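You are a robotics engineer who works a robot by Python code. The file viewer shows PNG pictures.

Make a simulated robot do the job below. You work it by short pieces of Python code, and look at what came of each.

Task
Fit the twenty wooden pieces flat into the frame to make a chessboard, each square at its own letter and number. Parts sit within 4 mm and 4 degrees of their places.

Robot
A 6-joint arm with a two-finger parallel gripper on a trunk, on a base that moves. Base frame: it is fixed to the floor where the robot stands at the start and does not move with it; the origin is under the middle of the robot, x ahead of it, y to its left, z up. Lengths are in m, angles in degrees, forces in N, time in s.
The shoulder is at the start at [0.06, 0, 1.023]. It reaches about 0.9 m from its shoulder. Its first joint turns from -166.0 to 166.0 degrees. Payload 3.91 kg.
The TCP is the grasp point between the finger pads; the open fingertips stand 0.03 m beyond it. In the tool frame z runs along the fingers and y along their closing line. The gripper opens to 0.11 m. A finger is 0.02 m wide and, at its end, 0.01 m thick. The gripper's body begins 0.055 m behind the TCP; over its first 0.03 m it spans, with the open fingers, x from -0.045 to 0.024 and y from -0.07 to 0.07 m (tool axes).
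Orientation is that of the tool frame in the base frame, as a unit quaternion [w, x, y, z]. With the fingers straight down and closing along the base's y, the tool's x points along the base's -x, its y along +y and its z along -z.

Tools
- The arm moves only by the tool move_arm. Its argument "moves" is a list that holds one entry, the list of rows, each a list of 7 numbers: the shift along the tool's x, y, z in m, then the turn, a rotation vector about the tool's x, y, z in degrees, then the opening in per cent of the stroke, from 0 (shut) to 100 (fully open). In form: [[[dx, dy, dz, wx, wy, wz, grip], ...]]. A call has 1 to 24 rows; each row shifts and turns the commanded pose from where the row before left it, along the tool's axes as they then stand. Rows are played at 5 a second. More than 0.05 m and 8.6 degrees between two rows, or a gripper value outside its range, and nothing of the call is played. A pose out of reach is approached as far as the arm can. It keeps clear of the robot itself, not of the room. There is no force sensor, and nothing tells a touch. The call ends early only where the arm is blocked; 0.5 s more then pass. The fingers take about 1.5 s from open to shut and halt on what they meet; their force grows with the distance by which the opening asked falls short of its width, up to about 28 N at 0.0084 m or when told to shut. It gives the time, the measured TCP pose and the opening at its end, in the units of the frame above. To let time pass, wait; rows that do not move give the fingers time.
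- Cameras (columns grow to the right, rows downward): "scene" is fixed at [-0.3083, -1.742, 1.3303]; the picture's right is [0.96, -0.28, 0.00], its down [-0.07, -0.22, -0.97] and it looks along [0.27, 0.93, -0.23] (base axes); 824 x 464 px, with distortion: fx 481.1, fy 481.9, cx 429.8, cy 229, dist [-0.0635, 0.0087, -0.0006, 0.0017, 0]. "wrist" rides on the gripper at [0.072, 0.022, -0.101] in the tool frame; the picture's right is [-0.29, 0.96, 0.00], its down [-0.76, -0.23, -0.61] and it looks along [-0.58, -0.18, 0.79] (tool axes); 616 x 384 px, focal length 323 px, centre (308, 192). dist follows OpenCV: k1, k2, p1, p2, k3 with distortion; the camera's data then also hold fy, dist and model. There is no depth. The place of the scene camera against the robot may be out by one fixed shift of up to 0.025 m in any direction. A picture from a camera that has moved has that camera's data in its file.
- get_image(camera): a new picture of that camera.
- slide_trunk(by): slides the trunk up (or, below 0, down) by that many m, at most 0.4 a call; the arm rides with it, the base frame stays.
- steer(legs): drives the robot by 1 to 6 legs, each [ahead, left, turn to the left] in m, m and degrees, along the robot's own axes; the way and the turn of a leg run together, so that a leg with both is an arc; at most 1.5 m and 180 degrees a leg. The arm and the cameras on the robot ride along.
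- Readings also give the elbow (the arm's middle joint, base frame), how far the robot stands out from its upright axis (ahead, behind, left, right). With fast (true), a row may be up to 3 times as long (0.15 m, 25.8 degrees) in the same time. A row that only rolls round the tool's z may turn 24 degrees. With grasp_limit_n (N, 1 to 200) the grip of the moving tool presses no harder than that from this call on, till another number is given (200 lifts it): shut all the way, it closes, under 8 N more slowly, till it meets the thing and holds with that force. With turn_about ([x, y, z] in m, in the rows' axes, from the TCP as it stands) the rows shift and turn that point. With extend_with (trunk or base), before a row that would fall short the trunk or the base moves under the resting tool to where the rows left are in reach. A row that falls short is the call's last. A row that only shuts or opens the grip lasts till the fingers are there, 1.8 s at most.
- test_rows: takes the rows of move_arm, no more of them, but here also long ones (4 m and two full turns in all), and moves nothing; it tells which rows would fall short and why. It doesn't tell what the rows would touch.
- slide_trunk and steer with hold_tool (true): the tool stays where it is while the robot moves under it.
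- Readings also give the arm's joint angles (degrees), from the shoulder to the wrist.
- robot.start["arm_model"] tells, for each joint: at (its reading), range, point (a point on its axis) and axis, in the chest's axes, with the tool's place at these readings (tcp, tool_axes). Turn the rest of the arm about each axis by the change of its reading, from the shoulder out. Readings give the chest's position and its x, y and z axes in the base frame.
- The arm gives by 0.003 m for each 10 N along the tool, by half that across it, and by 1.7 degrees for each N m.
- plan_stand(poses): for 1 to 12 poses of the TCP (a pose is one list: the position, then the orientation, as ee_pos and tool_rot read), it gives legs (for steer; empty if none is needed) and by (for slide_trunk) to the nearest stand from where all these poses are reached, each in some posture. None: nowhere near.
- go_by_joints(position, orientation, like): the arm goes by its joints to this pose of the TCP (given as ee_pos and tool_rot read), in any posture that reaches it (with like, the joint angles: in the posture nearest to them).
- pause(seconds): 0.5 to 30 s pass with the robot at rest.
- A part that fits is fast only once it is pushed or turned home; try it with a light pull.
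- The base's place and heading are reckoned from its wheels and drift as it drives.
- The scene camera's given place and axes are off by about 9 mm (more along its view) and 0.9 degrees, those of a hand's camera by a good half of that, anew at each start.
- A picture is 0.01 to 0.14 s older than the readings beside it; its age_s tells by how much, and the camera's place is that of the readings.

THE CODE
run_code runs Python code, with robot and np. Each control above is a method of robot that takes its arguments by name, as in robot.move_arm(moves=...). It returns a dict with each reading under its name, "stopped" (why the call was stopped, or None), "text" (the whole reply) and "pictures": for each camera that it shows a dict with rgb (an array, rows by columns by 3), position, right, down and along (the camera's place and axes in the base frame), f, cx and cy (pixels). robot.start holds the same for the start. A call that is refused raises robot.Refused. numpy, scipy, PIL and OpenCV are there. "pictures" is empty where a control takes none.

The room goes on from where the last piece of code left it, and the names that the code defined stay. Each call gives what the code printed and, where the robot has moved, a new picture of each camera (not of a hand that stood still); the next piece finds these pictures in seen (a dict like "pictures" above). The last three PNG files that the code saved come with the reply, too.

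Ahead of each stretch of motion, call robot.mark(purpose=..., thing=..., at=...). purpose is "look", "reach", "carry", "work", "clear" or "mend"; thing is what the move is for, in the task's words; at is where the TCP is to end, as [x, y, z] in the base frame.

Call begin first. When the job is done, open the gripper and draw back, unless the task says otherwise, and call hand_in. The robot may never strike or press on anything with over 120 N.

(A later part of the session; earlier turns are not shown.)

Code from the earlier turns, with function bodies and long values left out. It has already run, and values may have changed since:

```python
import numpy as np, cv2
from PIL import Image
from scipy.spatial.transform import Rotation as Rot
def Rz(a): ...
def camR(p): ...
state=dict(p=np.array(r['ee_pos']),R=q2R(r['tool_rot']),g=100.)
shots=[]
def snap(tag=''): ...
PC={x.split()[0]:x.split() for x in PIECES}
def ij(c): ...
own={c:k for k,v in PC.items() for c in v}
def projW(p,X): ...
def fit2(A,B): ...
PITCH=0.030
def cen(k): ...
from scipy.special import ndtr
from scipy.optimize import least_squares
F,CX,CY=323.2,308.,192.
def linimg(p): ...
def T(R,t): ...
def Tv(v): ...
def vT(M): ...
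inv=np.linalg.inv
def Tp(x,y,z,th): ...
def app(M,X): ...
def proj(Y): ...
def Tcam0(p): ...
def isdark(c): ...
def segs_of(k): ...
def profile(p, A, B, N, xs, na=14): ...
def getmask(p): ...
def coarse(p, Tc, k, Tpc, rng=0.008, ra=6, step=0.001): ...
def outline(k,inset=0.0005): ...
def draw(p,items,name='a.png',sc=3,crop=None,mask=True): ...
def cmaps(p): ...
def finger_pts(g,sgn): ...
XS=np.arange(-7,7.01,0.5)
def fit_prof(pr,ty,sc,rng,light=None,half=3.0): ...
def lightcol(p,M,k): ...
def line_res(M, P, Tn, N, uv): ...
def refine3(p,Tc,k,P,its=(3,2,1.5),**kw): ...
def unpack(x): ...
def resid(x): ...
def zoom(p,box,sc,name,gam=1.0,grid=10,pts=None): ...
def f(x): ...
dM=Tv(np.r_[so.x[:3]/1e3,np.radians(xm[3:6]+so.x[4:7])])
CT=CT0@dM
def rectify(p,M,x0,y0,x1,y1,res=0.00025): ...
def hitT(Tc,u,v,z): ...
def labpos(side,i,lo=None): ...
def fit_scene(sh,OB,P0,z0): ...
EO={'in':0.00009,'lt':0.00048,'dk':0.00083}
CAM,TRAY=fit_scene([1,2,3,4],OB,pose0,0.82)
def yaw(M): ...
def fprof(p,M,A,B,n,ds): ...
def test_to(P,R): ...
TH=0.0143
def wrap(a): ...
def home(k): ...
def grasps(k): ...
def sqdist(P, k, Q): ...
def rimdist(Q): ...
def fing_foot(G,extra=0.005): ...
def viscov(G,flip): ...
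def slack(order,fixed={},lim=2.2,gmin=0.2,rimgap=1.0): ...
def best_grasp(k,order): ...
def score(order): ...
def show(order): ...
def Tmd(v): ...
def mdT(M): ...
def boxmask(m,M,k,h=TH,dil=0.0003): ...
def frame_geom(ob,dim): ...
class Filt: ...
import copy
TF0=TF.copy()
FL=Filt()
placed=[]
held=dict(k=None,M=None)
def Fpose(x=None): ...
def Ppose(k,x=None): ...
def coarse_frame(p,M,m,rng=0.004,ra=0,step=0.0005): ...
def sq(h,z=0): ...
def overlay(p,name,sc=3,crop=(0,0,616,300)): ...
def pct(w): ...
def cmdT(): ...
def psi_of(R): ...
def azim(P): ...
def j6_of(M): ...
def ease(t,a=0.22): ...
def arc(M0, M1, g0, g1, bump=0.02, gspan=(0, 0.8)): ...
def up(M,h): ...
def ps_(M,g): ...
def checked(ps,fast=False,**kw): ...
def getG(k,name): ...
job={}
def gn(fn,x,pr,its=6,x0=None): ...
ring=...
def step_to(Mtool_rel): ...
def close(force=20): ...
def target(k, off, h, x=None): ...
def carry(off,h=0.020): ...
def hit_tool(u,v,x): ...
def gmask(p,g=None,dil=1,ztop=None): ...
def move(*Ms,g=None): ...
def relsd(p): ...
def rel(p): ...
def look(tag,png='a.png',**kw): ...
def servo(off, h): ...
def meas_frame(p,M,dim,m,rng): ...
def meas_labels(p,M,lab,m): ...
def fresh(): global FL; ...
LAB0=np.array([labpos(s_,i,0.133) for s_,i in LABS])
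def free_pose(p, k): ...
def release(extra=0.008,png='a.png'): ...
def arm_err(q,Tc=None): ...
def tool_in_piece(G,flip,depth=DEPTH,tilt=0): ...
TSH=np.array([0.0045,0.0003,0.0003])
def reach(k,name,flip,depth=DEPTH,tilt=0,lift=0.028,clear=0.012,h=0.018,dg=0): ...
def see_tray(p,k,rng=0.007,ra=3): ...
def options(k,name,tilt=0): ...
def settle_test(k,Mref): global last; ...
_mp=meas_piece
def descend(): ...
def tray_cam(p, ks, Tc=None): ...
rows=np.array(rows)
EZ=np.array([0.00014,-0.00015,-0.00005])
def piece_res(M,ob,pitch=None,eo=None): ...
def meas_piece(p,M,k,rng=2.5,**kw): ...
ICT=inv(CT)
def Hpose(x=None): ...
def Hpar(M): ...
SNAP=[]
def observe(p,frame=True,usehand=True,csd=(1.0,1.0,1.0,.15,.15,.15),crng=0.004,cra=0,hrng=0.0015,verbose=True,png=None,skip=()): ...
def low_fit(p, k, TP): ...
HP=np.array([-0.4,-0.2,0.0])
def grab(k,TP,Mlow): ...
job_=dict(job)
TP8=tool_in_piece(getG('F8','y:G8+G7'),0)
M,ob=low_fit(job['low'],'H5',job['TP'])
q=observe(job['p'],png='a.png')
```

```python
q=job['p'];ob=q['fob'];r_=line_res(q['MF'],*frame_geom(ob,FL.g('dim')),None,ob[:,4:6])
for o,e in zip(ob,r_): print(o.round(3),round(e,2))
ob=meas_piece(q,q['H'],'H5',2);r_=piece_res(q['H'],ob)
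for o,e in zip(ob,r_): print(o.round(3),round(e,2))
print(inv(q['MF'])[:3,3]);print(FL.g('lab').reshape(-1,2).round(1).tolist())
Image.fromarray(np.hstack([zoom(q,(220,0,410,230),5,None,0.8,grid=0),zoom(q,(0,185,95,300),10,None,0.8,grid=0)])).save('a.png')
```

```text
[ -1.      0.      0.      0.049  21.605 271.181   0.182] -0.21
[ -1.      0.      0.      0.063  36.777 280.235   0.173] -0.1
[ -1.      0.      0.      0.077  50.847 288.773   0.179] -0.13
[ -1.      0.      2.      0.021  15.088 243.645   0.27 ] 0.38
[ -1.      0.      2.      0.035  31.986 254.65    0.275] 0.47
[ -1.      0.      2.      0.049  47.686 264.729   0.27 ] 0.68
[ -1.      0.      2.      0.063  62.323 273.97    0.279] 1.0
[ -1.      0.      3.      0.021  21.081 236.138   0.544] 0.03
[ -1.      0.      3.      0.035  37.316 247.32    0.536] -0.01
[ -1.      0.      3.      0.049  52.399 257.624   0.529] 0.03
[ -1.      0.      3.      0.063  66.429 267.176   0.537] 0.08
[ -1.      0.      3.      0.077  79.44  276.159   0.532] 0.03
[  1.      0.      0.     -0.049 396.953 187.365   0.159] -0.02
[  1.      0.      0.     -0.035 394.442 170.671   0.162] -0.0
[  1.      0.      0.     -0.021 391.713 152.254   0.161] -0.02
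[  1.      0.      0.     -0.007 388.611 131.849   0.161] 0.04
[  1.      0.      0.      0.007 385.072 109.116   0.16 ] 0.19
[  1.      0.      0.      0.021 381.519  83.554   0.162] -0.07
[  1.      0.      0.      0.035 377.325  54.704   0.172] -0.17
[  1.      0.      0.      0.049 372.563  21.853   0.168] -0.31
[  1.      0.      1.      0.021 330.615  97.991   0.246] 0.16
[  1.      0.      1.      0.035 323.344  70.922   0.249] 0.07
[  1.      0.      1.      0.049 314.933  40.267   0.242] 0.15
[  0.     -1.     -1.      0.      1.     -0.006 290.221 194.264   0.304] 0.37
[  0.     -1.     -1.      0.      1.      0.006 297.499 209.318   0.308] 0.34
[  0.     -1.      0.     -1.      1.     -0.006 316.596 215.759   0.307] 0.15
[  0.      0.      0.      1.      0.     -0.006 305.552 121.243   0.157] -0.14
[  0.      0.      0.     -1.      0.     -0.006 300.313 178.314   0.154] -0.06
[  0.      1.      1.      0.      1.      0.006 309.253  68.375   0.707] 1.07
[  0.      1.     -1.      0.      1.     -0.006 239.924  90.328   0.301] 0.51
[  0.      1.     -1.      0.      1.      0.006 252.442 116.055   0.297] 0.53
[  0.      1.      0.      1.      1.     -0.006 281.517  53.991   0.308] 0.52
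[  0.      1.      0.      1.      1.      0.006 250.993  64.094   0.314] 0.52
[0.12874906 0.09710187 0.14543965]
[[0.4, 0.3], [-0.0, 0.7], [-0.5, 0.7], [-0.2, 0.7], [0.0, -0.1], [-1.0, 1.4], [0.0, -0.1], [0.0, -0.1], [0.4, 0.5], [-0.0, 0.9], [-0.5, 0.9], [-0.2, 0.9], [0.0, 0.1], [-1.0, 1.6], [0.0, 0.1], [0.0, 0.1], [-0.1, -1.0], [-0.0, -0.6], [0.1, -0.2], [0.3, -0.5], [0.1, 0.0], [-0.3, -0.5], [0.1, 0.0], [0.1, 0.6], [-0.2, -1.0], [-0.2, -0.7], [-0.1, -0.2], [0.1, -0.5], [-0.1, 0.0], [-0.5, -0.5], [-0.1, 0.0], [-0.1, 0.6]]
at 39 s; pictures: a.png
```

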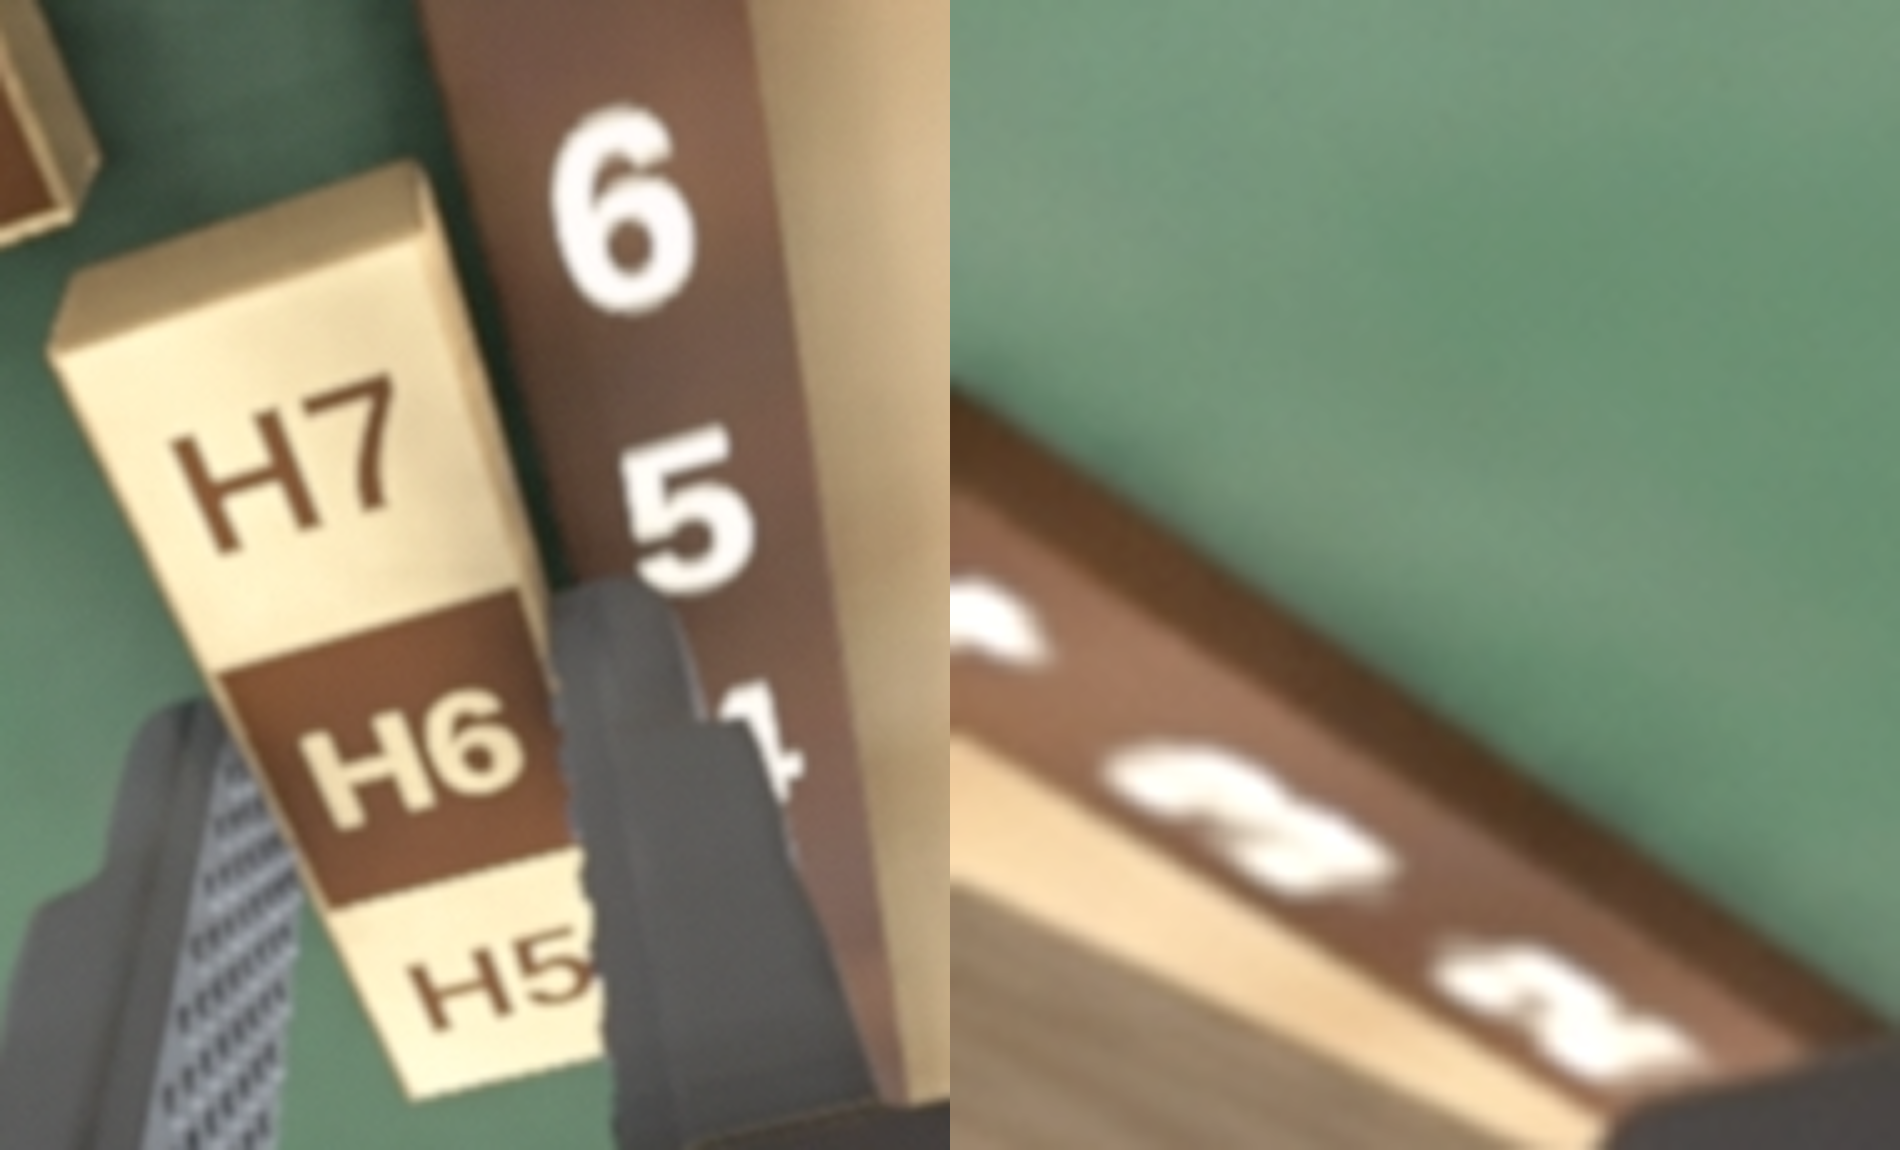

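```python
import inspect
EO0=np.array([0.00009,0.00055,0.00083])
def eoE(v): return EO0+np.array([0,v/1e3,0])
def observe(p,frame=True,usehand=True,csd=(1.0,1.0,1.0,.15,.15,.15),crng=0.004,cra=0,verbose=True,png=None,skip=()):
    SNAP.append(copy.deepcopy(FL));del SNAP[:-12]
    Tc0=Tcam0(p)@dM;FL.add('C',np.zeros(6),csd);FL.add('E',np.zeros(2),0.15);x=FL.x.copy();I=FL.ix;hk=held['k']
    Cam=lambda x:Tc0@Tmd(FL.g('C',x));MF=lambda x:inv(Cam(x))@Fpose(x)
    for it,rng in enumerate((3.8,3.0,2.0,1.6)):
        gs=[];info={};mh=np.zeros((384,616),np.uint8)
        if hk: mh=cv2.dilate(boxmask(mh,Hpose(x),hk),np.ones((3,3),np.uint8))
        if hk and usehand:
            ob=meas_piece(p,Hpose(x),hk,min(rng,3.0 if not frame else 2.0))
            if len(ob): gs.append((np.r_[I['H'],I['E'][:1]],lambda x,ob=ob:piece_res(Hpose(x),ob,eo=eoE(FL.g('E',x)[0]))/ob[:,8]));info['held']=gs[-1][1]
        if frame:
            m0=getmask(p)|mh
            if it==0 and crng:
                D=coarse_frame(p,MF(x),m0,crng,cra,max(0.0005,crng/12))
                if crng>0.006: x[I['F']]=mdT(inv(TF0)@Fpose(x)@D)
                else: x[I['C']]=mdT(inv(Tc0)@Fpose(x)@inv(MF(x)@D))
            m=np.zeros((384,616),np.uint8);M=MF(x)
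            for k in placed: boxmask(m,M@Ppose(k,x),k)
            m=m0|cv2.dilate(m,np.ones((3,3),np.uint8));cf=np.r_[I['C'],I['F']]
            ob=meas_frame(p,M,FL.g('dim',x),m,rng)
            if len(ob):
                ob[ob[:,2]==2,6]+=0.25
                gs.append((np.r_[cf,I['dim']],lambda x,ob=ob:line_res(MF(x),*frame_geom(ob,FL.g('dim',x)),None,ob[:,4:6])/ob[:,6]));info['edges']=gs[-1][1];p['fob']=ob
            ob=meas_labels(p,M,None,m)
            if len(ob):
                q=ob[:,0].astype(int)
                gs.append((np.r_[cf,I['lab'][2*q],I['lab'][2*q+1]],lambda x,ob=ob,q=q:((proj(app(MF(x),np.c_[LAB0[q]+FL.g('lab',x).reshape(-1,2)[q]/1e3,np.zeros(len(q))]))-ob[:,1:3])/ob[:,3:4]).ravel()));info['labels']=gs[-1][1]
            for k in placed:
                if k in skip: continue
                def nb(c,n):
                    a,b=np.round(c+cen(k)+n).astype(int);return 0<=a<8 and 0<=b<8 and own[chr(65+a)+str(b+1)] in placed and own[chr(65+a)+str(b+1)]!=k
                ob=meas_piece(p,M@Ppose(k,x),k,rng,extra=mh,skip=lambda c,n,ty:ty=='lt' and nb(c,n))
                for o in ob:
                    if nb(o[:2],o[2:4]): o[8]+=0.3
                if len(ob): gs.append((np.r_[cf,I[k],I['zp'],I['E'][1:]],lambda x,ob=ob,k=k:piece_res(MF(x)@Ppose(k,x),ob,eo=eoE(FL.g('E',x)[1]))/ob[:,8]));info[k]=gs[-1][1]
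        x,P=FL.solve(gs,x)
    FL.x,FL.P=x,P;p['cam']=Cam(x);p['MF']=MF(x);p['dC']=FL.g('C').copy()
    if hk: p['H']=Hpose()
    if verbose: print('  obs',' '.join('%s:%d/%.1f'%(k,len(f(x)),np.sqrt(np.mean(f(x)**2))) for k,f in info.items()),('dC %s'%FL.g('C').round(2)) if frame else'',('H %s'%FL.g('H').round(2)) if hk else '')
    if png: overlay(p,png)
    return p
FL=SNAP[-2];observe(job['closed'],frame=False);FL.noise('H',[.1,.05,.1,.1,.15,.05]);q=observe(job['p']);q['rel']=rel(q);print(q['rel'].round(2),FL.g('F8').round(2),FL.g('zp'),FL.g('E'))
def servo(off,h,level=0):
    p=job['p'];r_=rel(p);M=cmdT();W=Fpose()[:3,:3]
    d=W@np.array([off[0]-r_[0],off[1]-r_[1],h*1e3-r_[2]])/1e3;da=(off[2] if len(off)>2 else 0)-r_[5]
    Q=Rz(da)@Rot.from_rotvec(-level*W@np.r_[r_[3:5],0],degrees=True).as_matrix()
    c=app(M@CT@p['H'],[0,0,-TH]);return T(np.eye(3),c+d)@T(Q,[0,0,0])@T(np.eye(3),-c)@M
M1=servo((-1.0,-32.5),0.003,level=0.7);move(up(M1,0.009),up(M1,0.002),M1)
p=look('in')
```

```text
obs held:11/0.5  H [ 0.52 -0.42  0.4  -0.08 -0.07 -0.01]
  obs held:10/0.3 edges:23/0.9 labels:2/1.1 F8:3/0.7 dC [-0.04 -1.9  -0.52 -0.1  -0.2  -0.2 ] H [ 0.43 -0.37  0.57 -0.15 -0.16 -0.03]
[ -1.96 -32.53  17.3    0.51   1.03   0.26] [ 0.49 -0.06 -0.13] [7.7722752] [0.25965321 0.        ]
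t 39.6 pos [0.8229, -0.0967, 0.8567] err mm [ 1.3 -0.4  0.6] deg [-0.02  0.14  0.08] grip 0.0285 J [17.8, 48.5, 0.0, 78.6, 1.0, 46.2, -6.3]
  obs held:10/0.3 edges:17/0.8 labels:2/0.7 F8:3/0.4 dC [-0.8  -1.14 -0.95  0.03  0.   -0.14] H [ 0.38 -0.34  0.67 -0.17 -0.18 -0.06]
  piece from home [ -2.17 -32.61   4.24   0.17  -0.15  -0.18] sd [0.19 0.3  0.46 0.21 0.21 0.09]
at 40 s; pictures: scene, wrist, a.png
```

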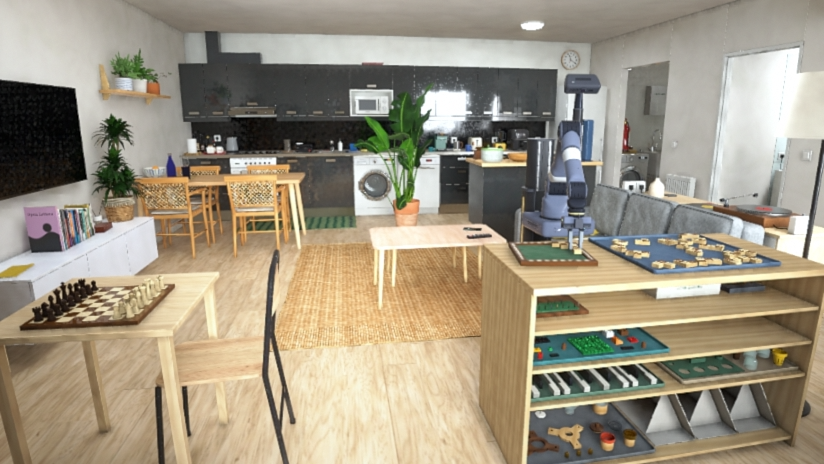

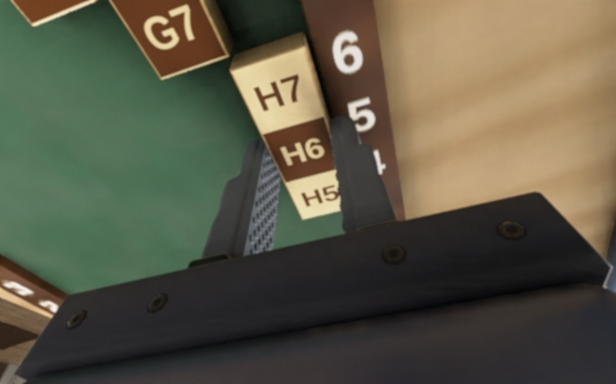

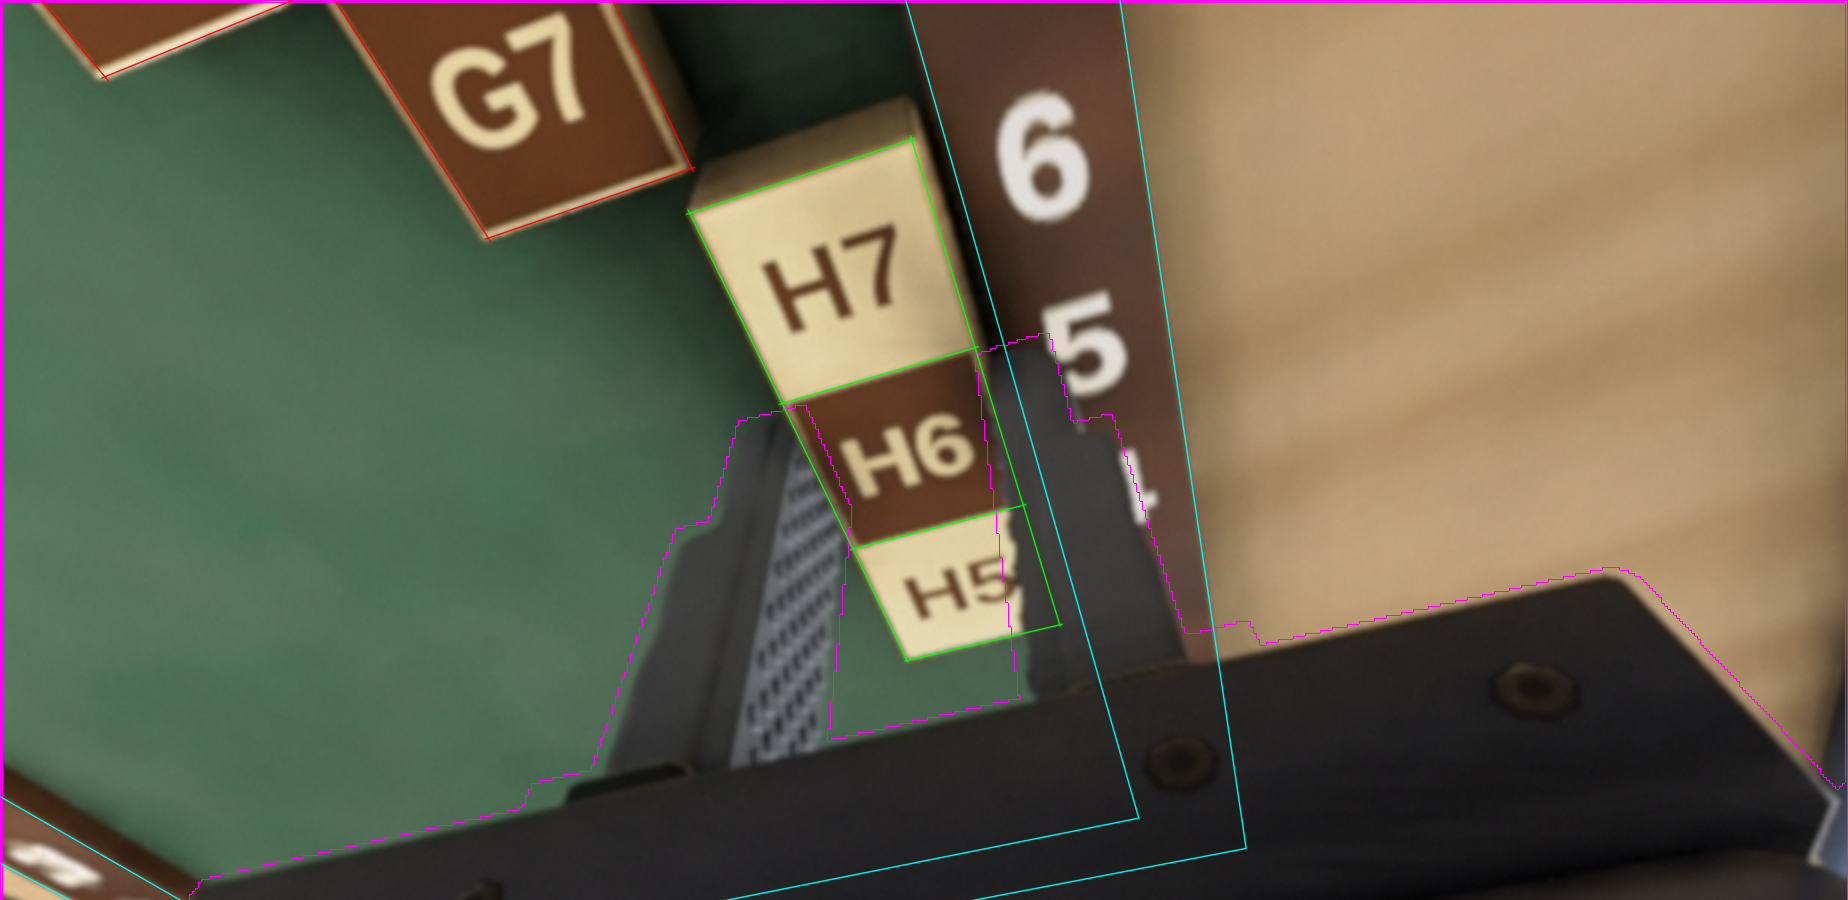

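```python
M1=servo((1.0,-32.0),0.002);move(M1)
p=look('side');print(FL.g('F8').round(2),FL.g('zp'),FL.g('dim').round(2),arm_err(p).round(2))
```

```text
t 40.1 pos [0.8234, -0.0965, 0.8548] err mm [-1.4 -0.   0.9] deg [0.15 0.13 0.15] grip 0.0285 J [17.4, 48.6, 0.0, 78.7, 0.6, 46.1, -6.0]
  obs held:10/0.2 edges:15/0.8 labels:2/0.2 F8:5/0.8 dC [ 0.2  -0.7  -0.82 -0.08 -0.08 -0.07] H [ 0.34 -0.33  0.74 -0.17 -0.19 -0.07]
  piece from home [  0.3  -32.77   2.81  -0.03   0.06   0.05] sd [0.18 0.29 0.46 0.2  0.21 0.09]
[ 0.2   0.09 -0.06] [8.05860983] [120.81 145.59   7.02] [ 1.07 -0.84  0.91 -0.28 -0.13  0.19]
at 40 s; pictures: scene, wrist, a.png
```

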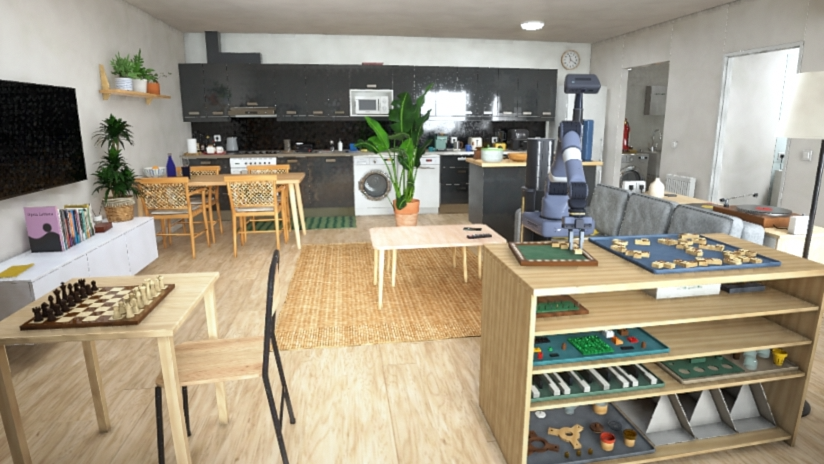

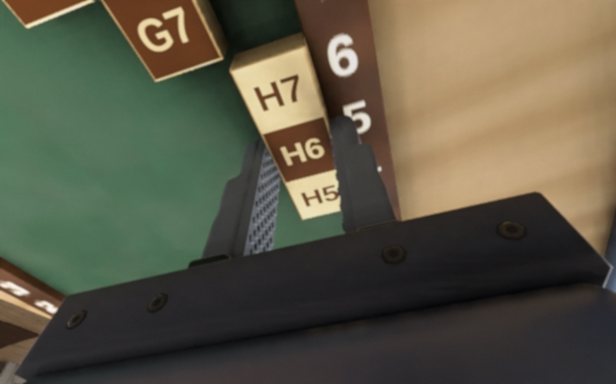

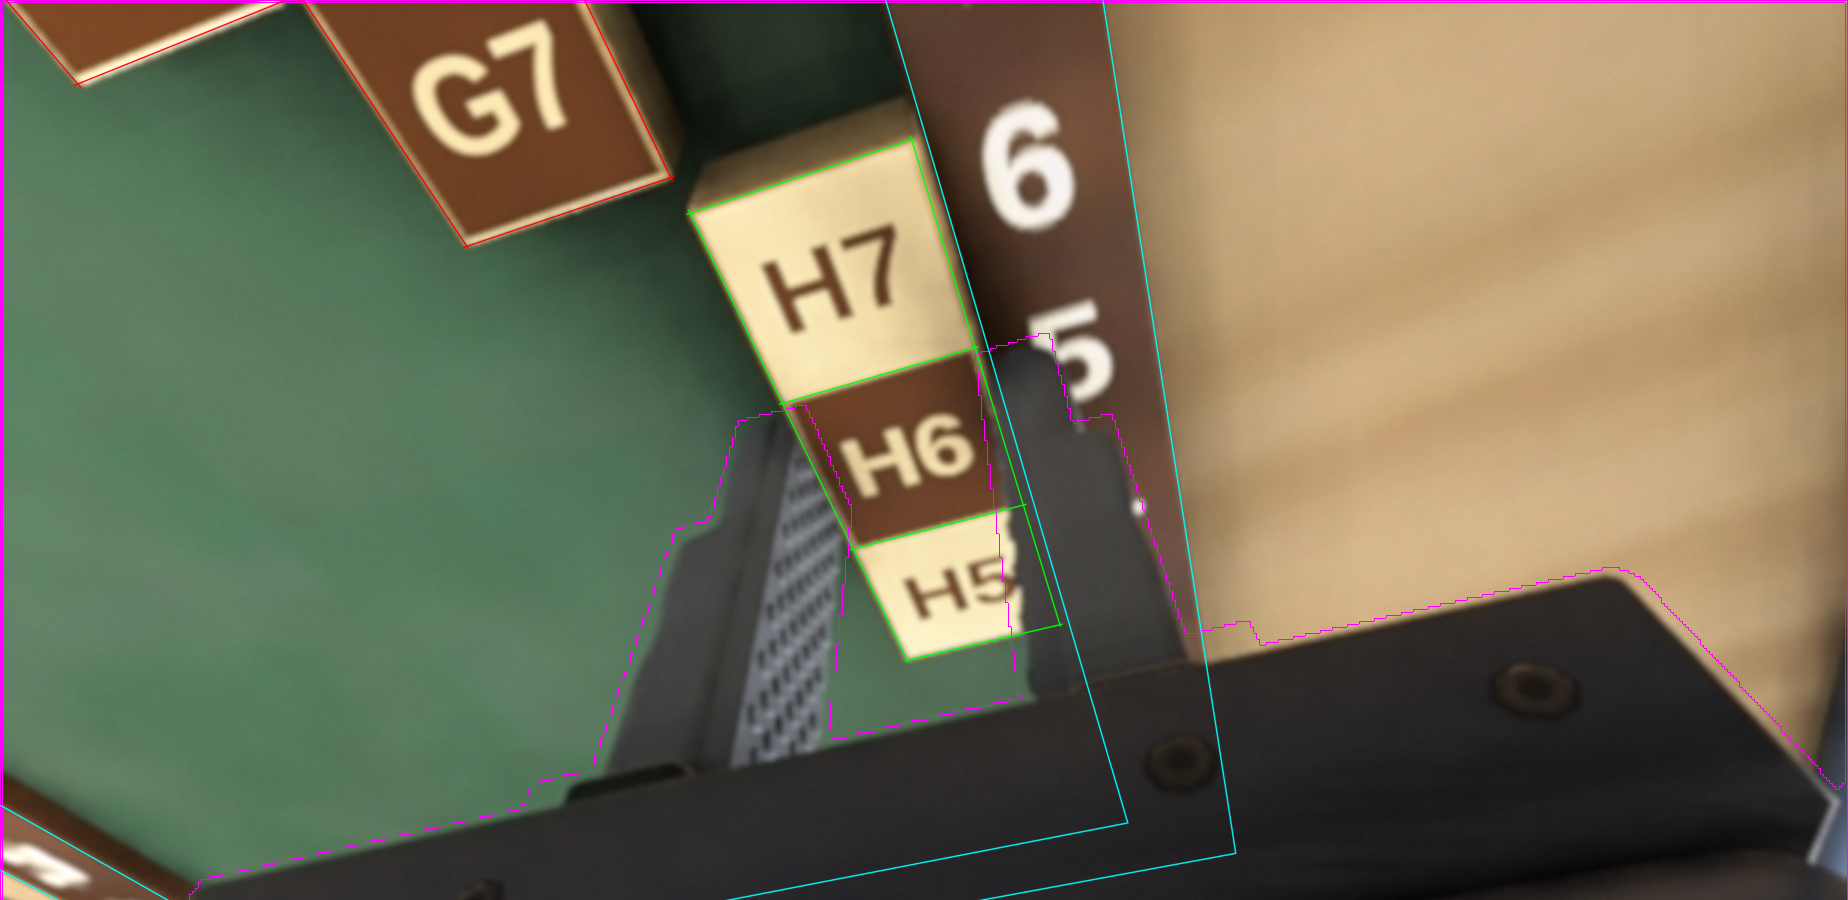

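```python
TH=0.0151
def pseudo(n,i,val,sd):
    j=FL.ix[n][i];K=FL.P[:,j]/(FL.P[j,j]+sd**2);FL.x=FL.x+K*(val-FL.x[j]);FL.P=FL.P-np.outer(K,FL.P[j].copy())
pseudo('zp',0,8.12,0.15)
M1=servo((0.7,-27.0),0.0018);move(M1)
p=look('enter',png=None);print(FL.g('F8').round(2),arm_err(p).round(2))
if abs(p['rel'][1]+27)<1.6 and abs(FL.g('F8')[1])<0.6:
    M1=servo((0.8,0.3),0.0003);M0=cmdT();mid=M0.copy();mid[:3,3]=M0[:3,3]*0.45+M1[:3,3]*0.55;mid[2,3]=M0[2,3]
    near=M0.copy();near[:3,3]=M0[:3,3]*0.08+M1[:3,3]*0.92;near[2,3]=M0[2,3]-0.0005
    move(mid,near,M1);p=look('down');print(FL.g('F8').round(2),arm_err(p).round(2))
```

```text
t 40.6 pos [0.8252, -0.0925, 0.8529] err mm [-1.4 -1.6 -0. ] deg [-0.15  0.33  0.19] grip 0.0285 J [17.4, 48.1, 0.0, 80.0, 0.6, 45.0, -6.0]
  obs held:10/0.2 edges:14/0.7 labels:2/0.1 F8:5/0.6 dC [-0.46 -1.04 -0.92  0.01 -0.04 -0.04] H [ 0.32 -0.32  0.8  -0.16 -0.19 -0.09]
  piece from home [  0.35 -28.23   1.37  -0.19   0.12   0.09] sd [0.17 0.28 0.4  0.19 0.2  0.08]
[ 0.11  0.14 -0.04] [ 2.43 -1.01  0.43 -0.34 -0.29  0.25]
t 41.5 pos [0.8317, -0.0646, 0.852] err mm [-2.1 -1.3  0.1] deg [0.   0.31 0.19] grip 0.0285 J [17.8, 45.0, 0.0, 86.4, 0.7, 41.7, -6.5]
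  obs held:10/0.3 edges:13/0.7 labels:2/0.2 F8:15/0.4 dC [ 0.2  -1.25 -0.14 -0.06 -0.   -0.07] H [ 0.29 -0.31  0.87 -0.15 -0.23 -0.09]
  piece from home [ 0.4   0.48  0.99 -0.19  0.06  0.06] sd [0.16 0.25 0.33 0.17 0.2  0.08]
[-0.03  0.17 -0.02] [ 2.4  -1.45  1.21 -0.3  -0.25  0.29]
at 42 s; pictures: scene, wrist, a.png
```

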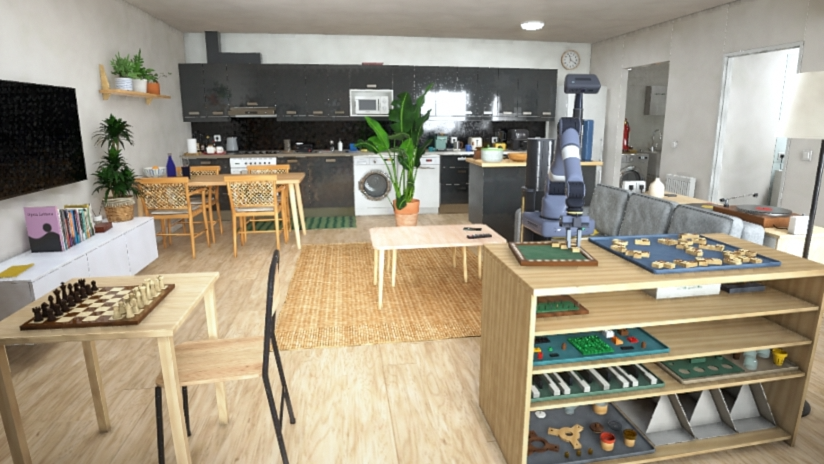

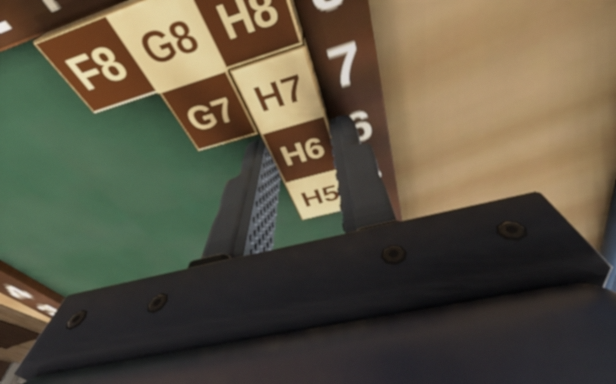

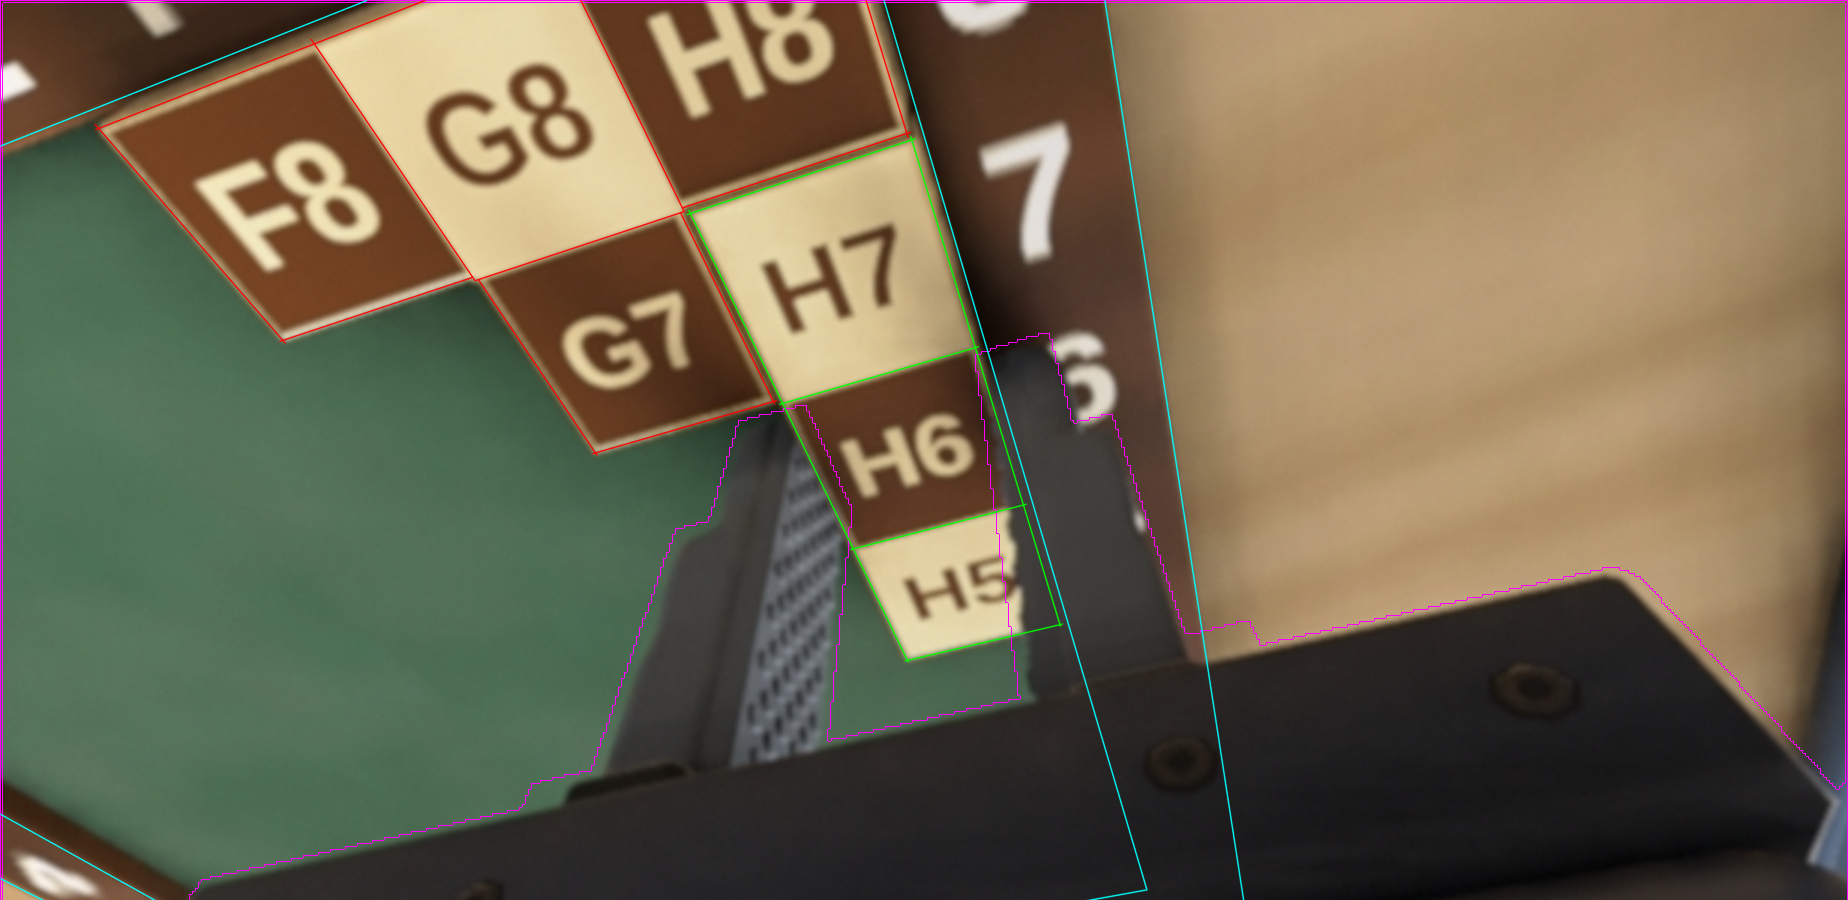

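```python
p=release(png=None);print(arm_err(p).round(2),FL.g('F8').round(2),FL.g('dim').round(2))
im_=rectify(p,p['MF']@Tp(0,0,0.0081,0),0.025,0.02,0.15,0.125,0.0001);Image.fromarray(im_).save('a.png')
def ridge(p,M,k):
    cam=inv(M)[:3,3];m=getmask(p)
    for c,n,ty in segs_of(k):
        if ty!='dk': continue
        t=np.array([-n[1],n[0]]);o=c*PITCH+n*0.0142
        A,B=app(M,[np.r_[o-t*.008,0],np.r_[o+t*.008,0]]);pr,mid,nn,sc,Ld,G=profile(p,A,B,M[:3,:2]@n,XS,na=40);g=G.round().astype(int)
        if g.min()<1 or g[...,0].max()>614 or m[g[...,1],g[...,0]].any(): continue
        def f(x):
            a=ndtr((XS-x[0])/1.12);b=ndtr((XS-x[1])/1.12);Bm=np.c_[1-a,a-b,b];w=np.abs(XS)<5.5;co=np.linalg.lstsq(Bm[w],pr[w],rcond=None)[0];return (Bm@co-pr)[w].ravel()
        so=least_squares(f,[-1.,1.]);print(k,c.round(1),n,'tan %.2f'%((cam[:2]-o)@n/cam[2]),'sc %.1f'%sc,'rim from %.2f to %.2f'%tuple(14.2+so.x/sc),(pr[4:-4:2,1]*100).round().astype(int))
ridge(p,p['MF']@Ppose('F8'),'F8');ridge(shots[5],shots[5]['tray'][1],'F8');ridge(shots[8],shots[8]['H'],'F8')
```

```text
t 42.1 pos [0.8334, -0.0647, 0.8532] err mm [-0.4 -1.4  1.3] deg [ 0.    0.29 -0.13] grip 0.0367 J [17.6, 44.9, 0.0, 86.7, 0.5, 41.5, -5.7]
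  obs edges:9/0.8 labels:2/0.2 F8:16/0.5 H5:10/0.3 dC [ 0.37  0.37 -1.72 -0.09 -0.08 -0.1 ] 
  laid H5 [0.42 0.5  0.09] free fit [ 0.23 -0.53 -1.42 -0.57  0.33  0.12] [0.13 0.31 0.44 0.31 0.59 0.17] 14 0.31 zp [8.21]
[ 1.33  0.02  0.39 -0.37 -0.18 -0.1 ] [-0.09 -0.05  0.03] [120.81 145.68   6.99]
F8 [-1.   0.2] [-1.  0.] tan -0.84 sc 2.1 rim from 14.19 to 14.19 [ 6  6  6  9 18 25 21 14 12 13 13]
F8 [-1.   0.2] [0. 1.] tan 0.11 sc 3.6 rim from 13.82 to 14.49 [ 5  5  7 17 34 39 29 19 13 10  8]
F8 [-1.   0.2] [ 0. -1.] tan -0.35 sc 2.5 rim from 13.88 to 14.30 [ 5  5  8 21 45 53 35 16 10 10 10]
F8 [1.  0.2] [ 0. -1.] tan -0.35 sc 2.8 rim from 13.36 to 15.70 [ 4  4  7 20 40 46 32 27 41 58 65]
F8 [ 0.  -0.8] [1. 0.] tan 0.35 sc 2.3 rim from 14.01 to 14.01 [ 4  4  5 11 23 32 25 12  8 20 42]
F8 [ 0.  -0.8] [-1.  0.] tan -0.59 sc 2.1 rim from 14.10 to 14.10 [ 4  4  4  7 14 18 14  9  9  9  9]
F8 [-1.   0.2] [-1.  0.] tan 0.19 sc 2.5 rim from 13.82 to 14.60 [ 6  6  7 14 30 39 32 21 15 13 11]
F8 [-1.   0.2] [0. 1.] tan -0.07 sc 2.2 rim from 14.02 to 14.51 [ 6  6  7 11 23 33 25 10  3  2  2]
F8 [-1.   0.2] [ 0. -1.] tan -0.11 sc 2.1 rim from 13.85 to 14.47 [ 7  7  9 21 46 58 40 15  4  3  3]
F8 [1.  0.2] [1. 0.] tan -0.76 sc 1.3 rim from 14.11 to 14.11 [ 9  8  9 14 28 37 28 18 15 15 16]
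F8 [1.  0.2] [ 0. -1.] tan -0.11 sc 1.7 rim from 13.93 to 14.37 [ 8  8 10 21 45 58 41 19 10 10 10]
F8 [ 0.  -0.8] [1. 0.] tan -0.57 sc 1.6 rim from 14.12 to 14.12 [10 10 11 17 31 39 26 12  9  9  9]
F8 [ 0.  -0.8] [-1.  0.] tan 0.39 sc 1.9 rim from 13.81 to 14.56 [ 9  9  9 16 30 38 29 17 12 11 10]
F8 [ 0.  -0.8] [ 0. -1.] tan -0.30 sc 1.8 rim from 14.17 to 14.17 [10 10 11 19 40 52 36 15  7  7  7]
F8 [-1.   0.2] [-1.  0.] tan 0.21 sc 2.9 rim from 13.80 to 14.63 [ 6  6  8 18 37 49 41 28 19 16 16]
F8 [-1.   0.2] [0. 1.] tan -0.04 sc 2.6 rim from 13.93 to 14.51 [ 4  4  5 10 21 28 22 10  3  3  3]
F8 [-1.   0.2] [ 0. -1.] tan -0.18 sc 2.4 rim from 13.87 to 14.48 [ 6  6  8 20 44 57 42 18  7  6  6]
F8 [1.  0.2] [1. 0.] tan -0.91 sc 1.4 rim from 14.15 to 14.15 [ 6  5  6  9 17 23 15  6  3  4  7]
F8 [1.  0.2] [ 0. -1.] tan -0.18 sc 1.9 rim from 13.99 to 13.99 [ 5  5  7 18 40 50 36 22 21 24 23]
F8 [ 0.  -0.8] [1. 0.] tan -0.67 sc 1.7 rim from 14.17 to 14.17 [ 4  4  5  8 17 23 17  9  6  6  6]
F8 [ 0.  -0.8] [-1.  0.] tan 0.45 sc 2.1 rim from 13.71 to 14.91 [ 3  3  3  7 15 21 20 16 12 11 11]
at 42 s; pictures: scene, wrist, a.png
```

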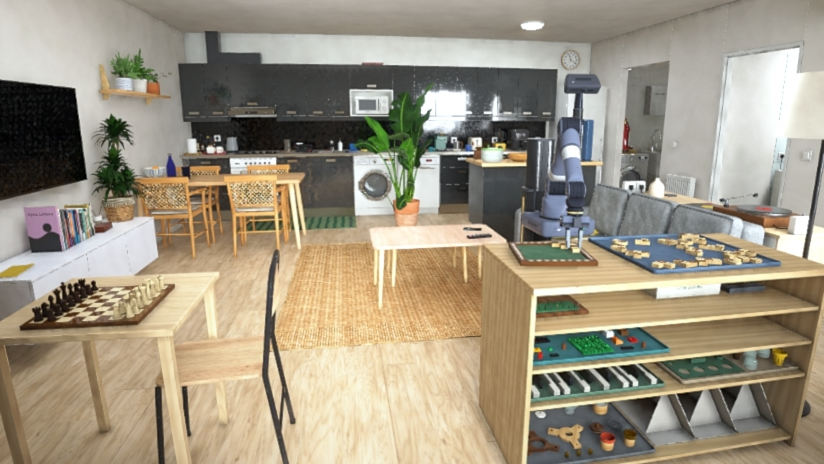

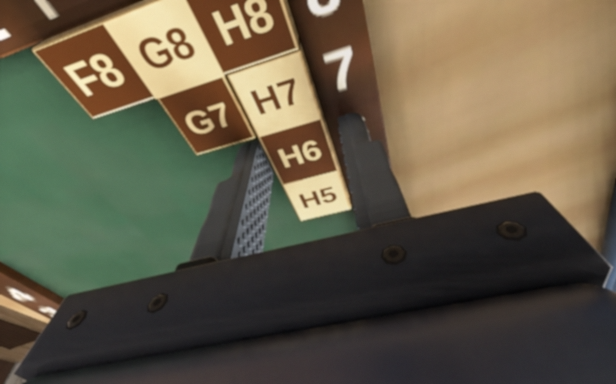

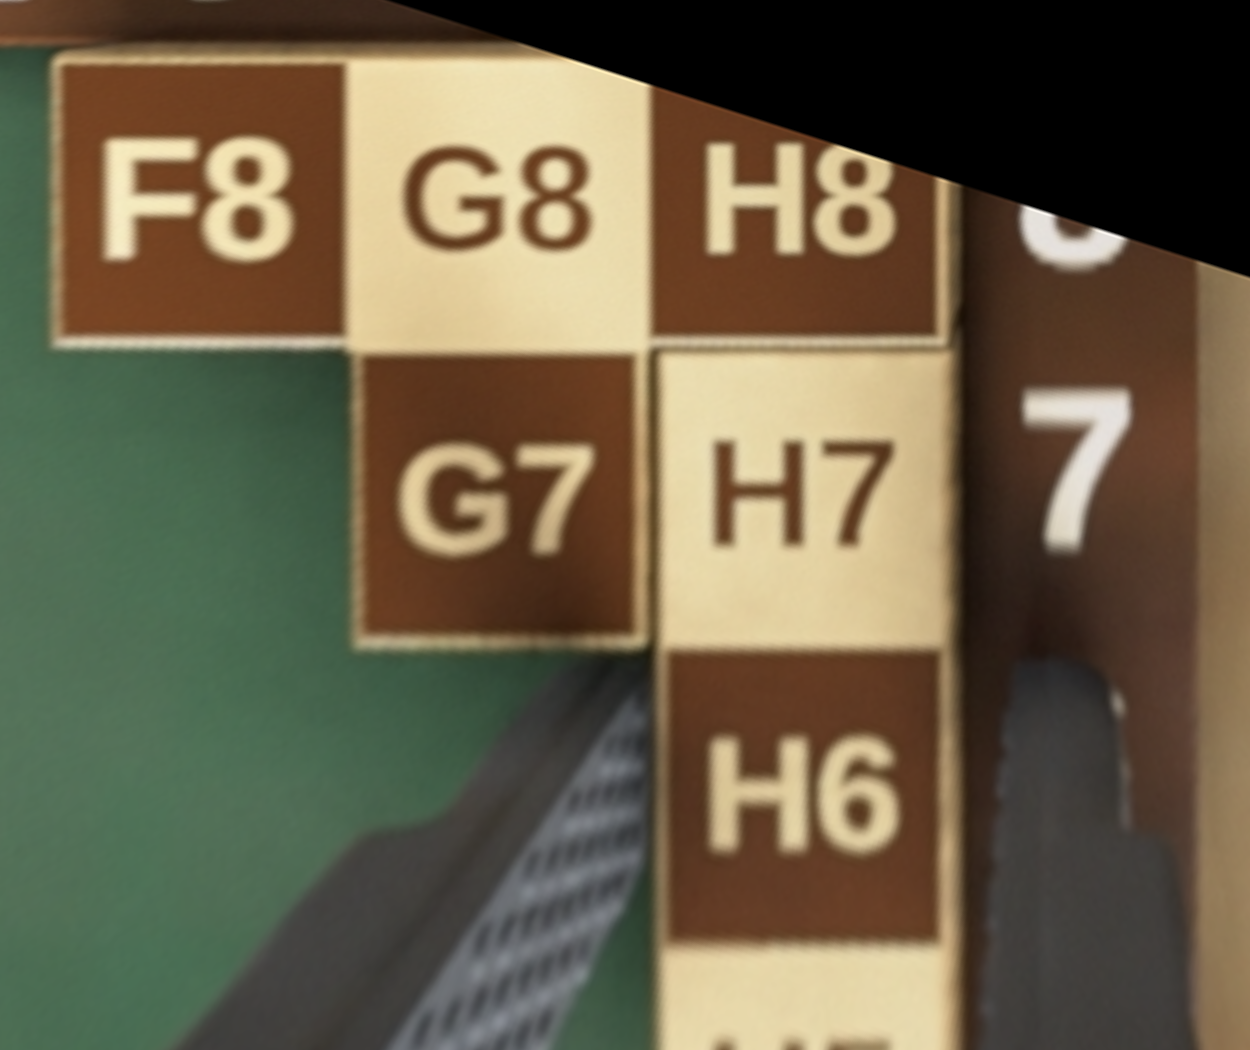

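```python
_lx,_ly=np.meshgrid(np.arange(-0.012,0.01201,0.0002),np.arange(-0.009,0.00901,0.0002));_bord=(np.abs(_lx)>0.0111)|(np.abs(_ly)>0.008);_core=(np.abs(_lx)<0.0104)&(np.abs(_ly)<0.0075)
_B=np.stack([np.ones(_lx.shape),_lx*100,_ly*100,_lx*_ly*1e4],-1);_Bp=np.linalg.pinv(_B[_bord])
def cross(v,xs):
    i=np.where(v>0.5)[0]
    if len(i)==0 or i[0]==0 or i[-1]==len(v)-1: return None
    a,b=i[0],i[-1];d=xs[1]-xs[0]
    return xs[a]-d*(v[a]-.5)/(v[a]-v[a-1]),xs[b]+d*(v[b]-.5)/(v[b]-v[b+1])
LOFF={}
def meas_cells(p,M,k,m):
    L=linimg(p);out=[]
    for c in PC[k]:
        cc=np.array(ij(c))-cen(k);o=cc*PITCH;Y=app(M,np.r_[o,0])
        if Y[2]<0.03: continue
        u=proj(Y)
        if not(0<u[0]<616 and 0<u[1]<384) or m[int(u[1]),int(u[0])]: continue
        uv=proj(app(M,np.stack([o[0]+_lx,o[1]+_ly,0*_lx],-1)));g=uv[_core].round().astype(int)
        if uv.min()<0 or uv[...,0].max()>615 or uv[...,1].max()>383 or m[g[:,1],g[:,0]].any(): continue
        J=np.array([uv[45,61]-uv[45,60],uv[46,60]-uv[45,60]])/0.2;sc=np.linalg.svd(J)[1].min()
        if sc<1.15: continue
        v=cv2.remap(np.ascontiguousarray(L[...,1]),uv[...,0].astype(np.float32),uv[...,1].astype(np.float32),cv2.INTER_CUBIC)
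        bg=_B@(_Bp@v[_bord])
        if bg.min()<=0.003 or np.abs(v/bg-1)[_bord].mean()>0.3: continue
        a=(v/bg-1) if isdark(c) else(1-v/bg)
        if isdark(c):
            top=cv2.GaussianBlur(cv2.dilate(v,np.ones((41,41),np.uint8)),(0,0),8);a=(v-bg)/np.maximum(top-bg,0.05)
        else: a=a/np.percentile(a,97)
        X=cross(a.max(0),_lx[0]);Y=cross(a.max(1),_ly[:,0])
        if X is None or Y is None or not(0.016<X[1]-X[0]<0.0205) or not(0.009<Y[1]-Y[0]<0.0155): continue
        q=proj(app(M,[o[0]+np.mean(X),o[1]+np.mean(Y),0]))
        for n in((1,0),(0,1)): out.append([*cc,*n,3 if isdark(c) else 4,0,*q,0.1+0.07*np.linalg.norm(J[n[1]])])
    return np.array(out).reshape(-1,9)
EZ=np.array([0.00014,-0.00015,-0.00005,0.0002,0.0]);EO0=np.array([0.00009,0.00055,0.00083,0.015,0.015])
def eoE(v): return EO0+np.array([0,v/1e3,0,0,0])
def piece_res(M,ob,pitch=None,eo=None):
    if eo is None: eo=EO0
    n=ob[:,2:4];t=np.c_[-n[:,1],n[:,0]];ty=ob[:,4].astype(int)
    P=ob[:,:2]*PITCH+n*(PITCH/2-eo[ty])[:,None]+t*ob[:,5:6]
    return line_res(M,np.c_[P,EZ[ty]],np.c_[t,np.zeros(len(ob))],None,ob[:,6:8])
def lightcol(p,M,k):
    L=linimg(p);m=getmask(p);c0=cen(k);v=[];d=[]
    for c in PC[k]:
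        uv=proj(app(M,np.c_[ring*0.92+(np.array(ij(c))-c0)*PITCH,np.zeros(len(ring))])).round().astype(int)
        ok=(uv[:,0]>=0)&(uv[:,0]<616)&(uv[:,1]>=0)&(uv[:,1]<384);uv=uv[ok];uv=uv[m[uv[:,1],uv[:,0]]==0]
        (d if isdark(c) else v).extend(L[uv[:,1],uv[:,0]])
    if len(v)>4: return np.median(v,0)
    return np.minimum(np.median(d,0)[1]*13,0.9)*np.array([1.12,1,0.6]) if len(d)>4 else np.array([0.9,0.8,0.55])
def meas_piece(p,M,k,rng=2.5,**kw):
    ob=_mp(p,M,k,rng,**kw)
    if len(ob):
        cam=inv(M)[:3,3];P=ob[:,:2]*PITCH+ob[:,2:4]*0.0145;ta=((cam[:2]-P)*ob[:,2:4]).sum(1)/cam[2];sc=F/1000/max(M[2,3],0.1)
        ob[:,8]+=np.array([0.01,0.10,0.02])[ob[:,4].astype(int)]*sc+((ob[:,4]==1)&(ta>-0.02)&(ta<0.2))*0.15*sc
    m=getmask(p) if kw.get('extra') is None else getmask(p)|kw['extra']
    return np.vstack([ob,meas_cells(p,M,k,m)])
for i,k,M in[(5,'F8',shots[5]['tray'][1]),(6,'F8',shots[6]['tray'][1]),(14,'H5',shots[14]['tray'][1]),(17,'H5',shots[17]['tray'][1]),(len(shots)-1,'F8',p['MF']@Ppose('F8')),(len(shots)-1,'H5',p['MF']@Ppose('H5'))]:
    ob=meas_piece(shots[i],M,k,2);x,C=gn(lambda x:piece_res(M@Tmd(x),ob)/ob[:,8],np.zeros(6),[5,5,3,.15,.15,3]);r_=piece_res(M@Tmd(x),ob)
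    print(i,k,x.round(2),np.sqrt(np.diag(C))[:3].round(2),[(t,r_[ob[:,4]==t].round(2).tolist()) for t in(0,3,4)])
```

```text
5 F8 [-0.04  0.07  0.02 -0.01  0.01  0.  ] [0.09 0.04 0.2 ] [(0, [0.03, 0.05, -0.06, -0.04, 0.14, 0.15]), (3, [-0.27, -0.55, -0.26, -0.4, 0.38, -0.38]), (4, [0.14, -0.51])]
6 F8 [-0.04  0.09  0.01  0.02 -0.02  0.03] [0.09 0.04 0.17] [(0, [-0.01, 0.04, -0.07, -0.04, 0.14, 0.15]), (3, [-0.26, -0.69, -0.26, -0.59, 0.28, -0.53]), (4, [0.08, -0.58])]
14 H5 [0.28 0.52 0.84 0.08 0.02 0.08] [0.07 0.16 0.28] [(0, [0.12, 0.08, -0.1, -0.14]), (3, [-0.29, -0.6]), (4, [-0.23, -0.25, -0.33, -0.33])]
17 H5 [0.22 0.37 0.36 0.11 0.03 0.05] [0.08 0.17 0.25] [(0, [0.12, 0.12, -0.1, -0.08]), (3, [-0.35, -0.4]), (4, [-0.32, -0.25, -0.41, -0.28])]
24 F8 [-0.06 -0.01 -0.1   0.02 -0.01 -0.05] [0.09 0.07 0.18] [(0, [-0.03, -0.02, -0.05, 0.06, 0.08]), (3, [-0.26, -0.75, 0.26, -0.52]), (4, [0.4, -0.75])]
24 H5 [-0.05 -0.28 -0.44 -0.08 -0.01 -0.07] [0.08 0.2  0.29] [(0, [-0.06, -0.06, -0.24, -0.14]), (3, [0.05, -0.5]), (4, [0.06, -0.08, 0.22, -0.71])]
at 42 s; pictures: none, as the robot has not moved
```

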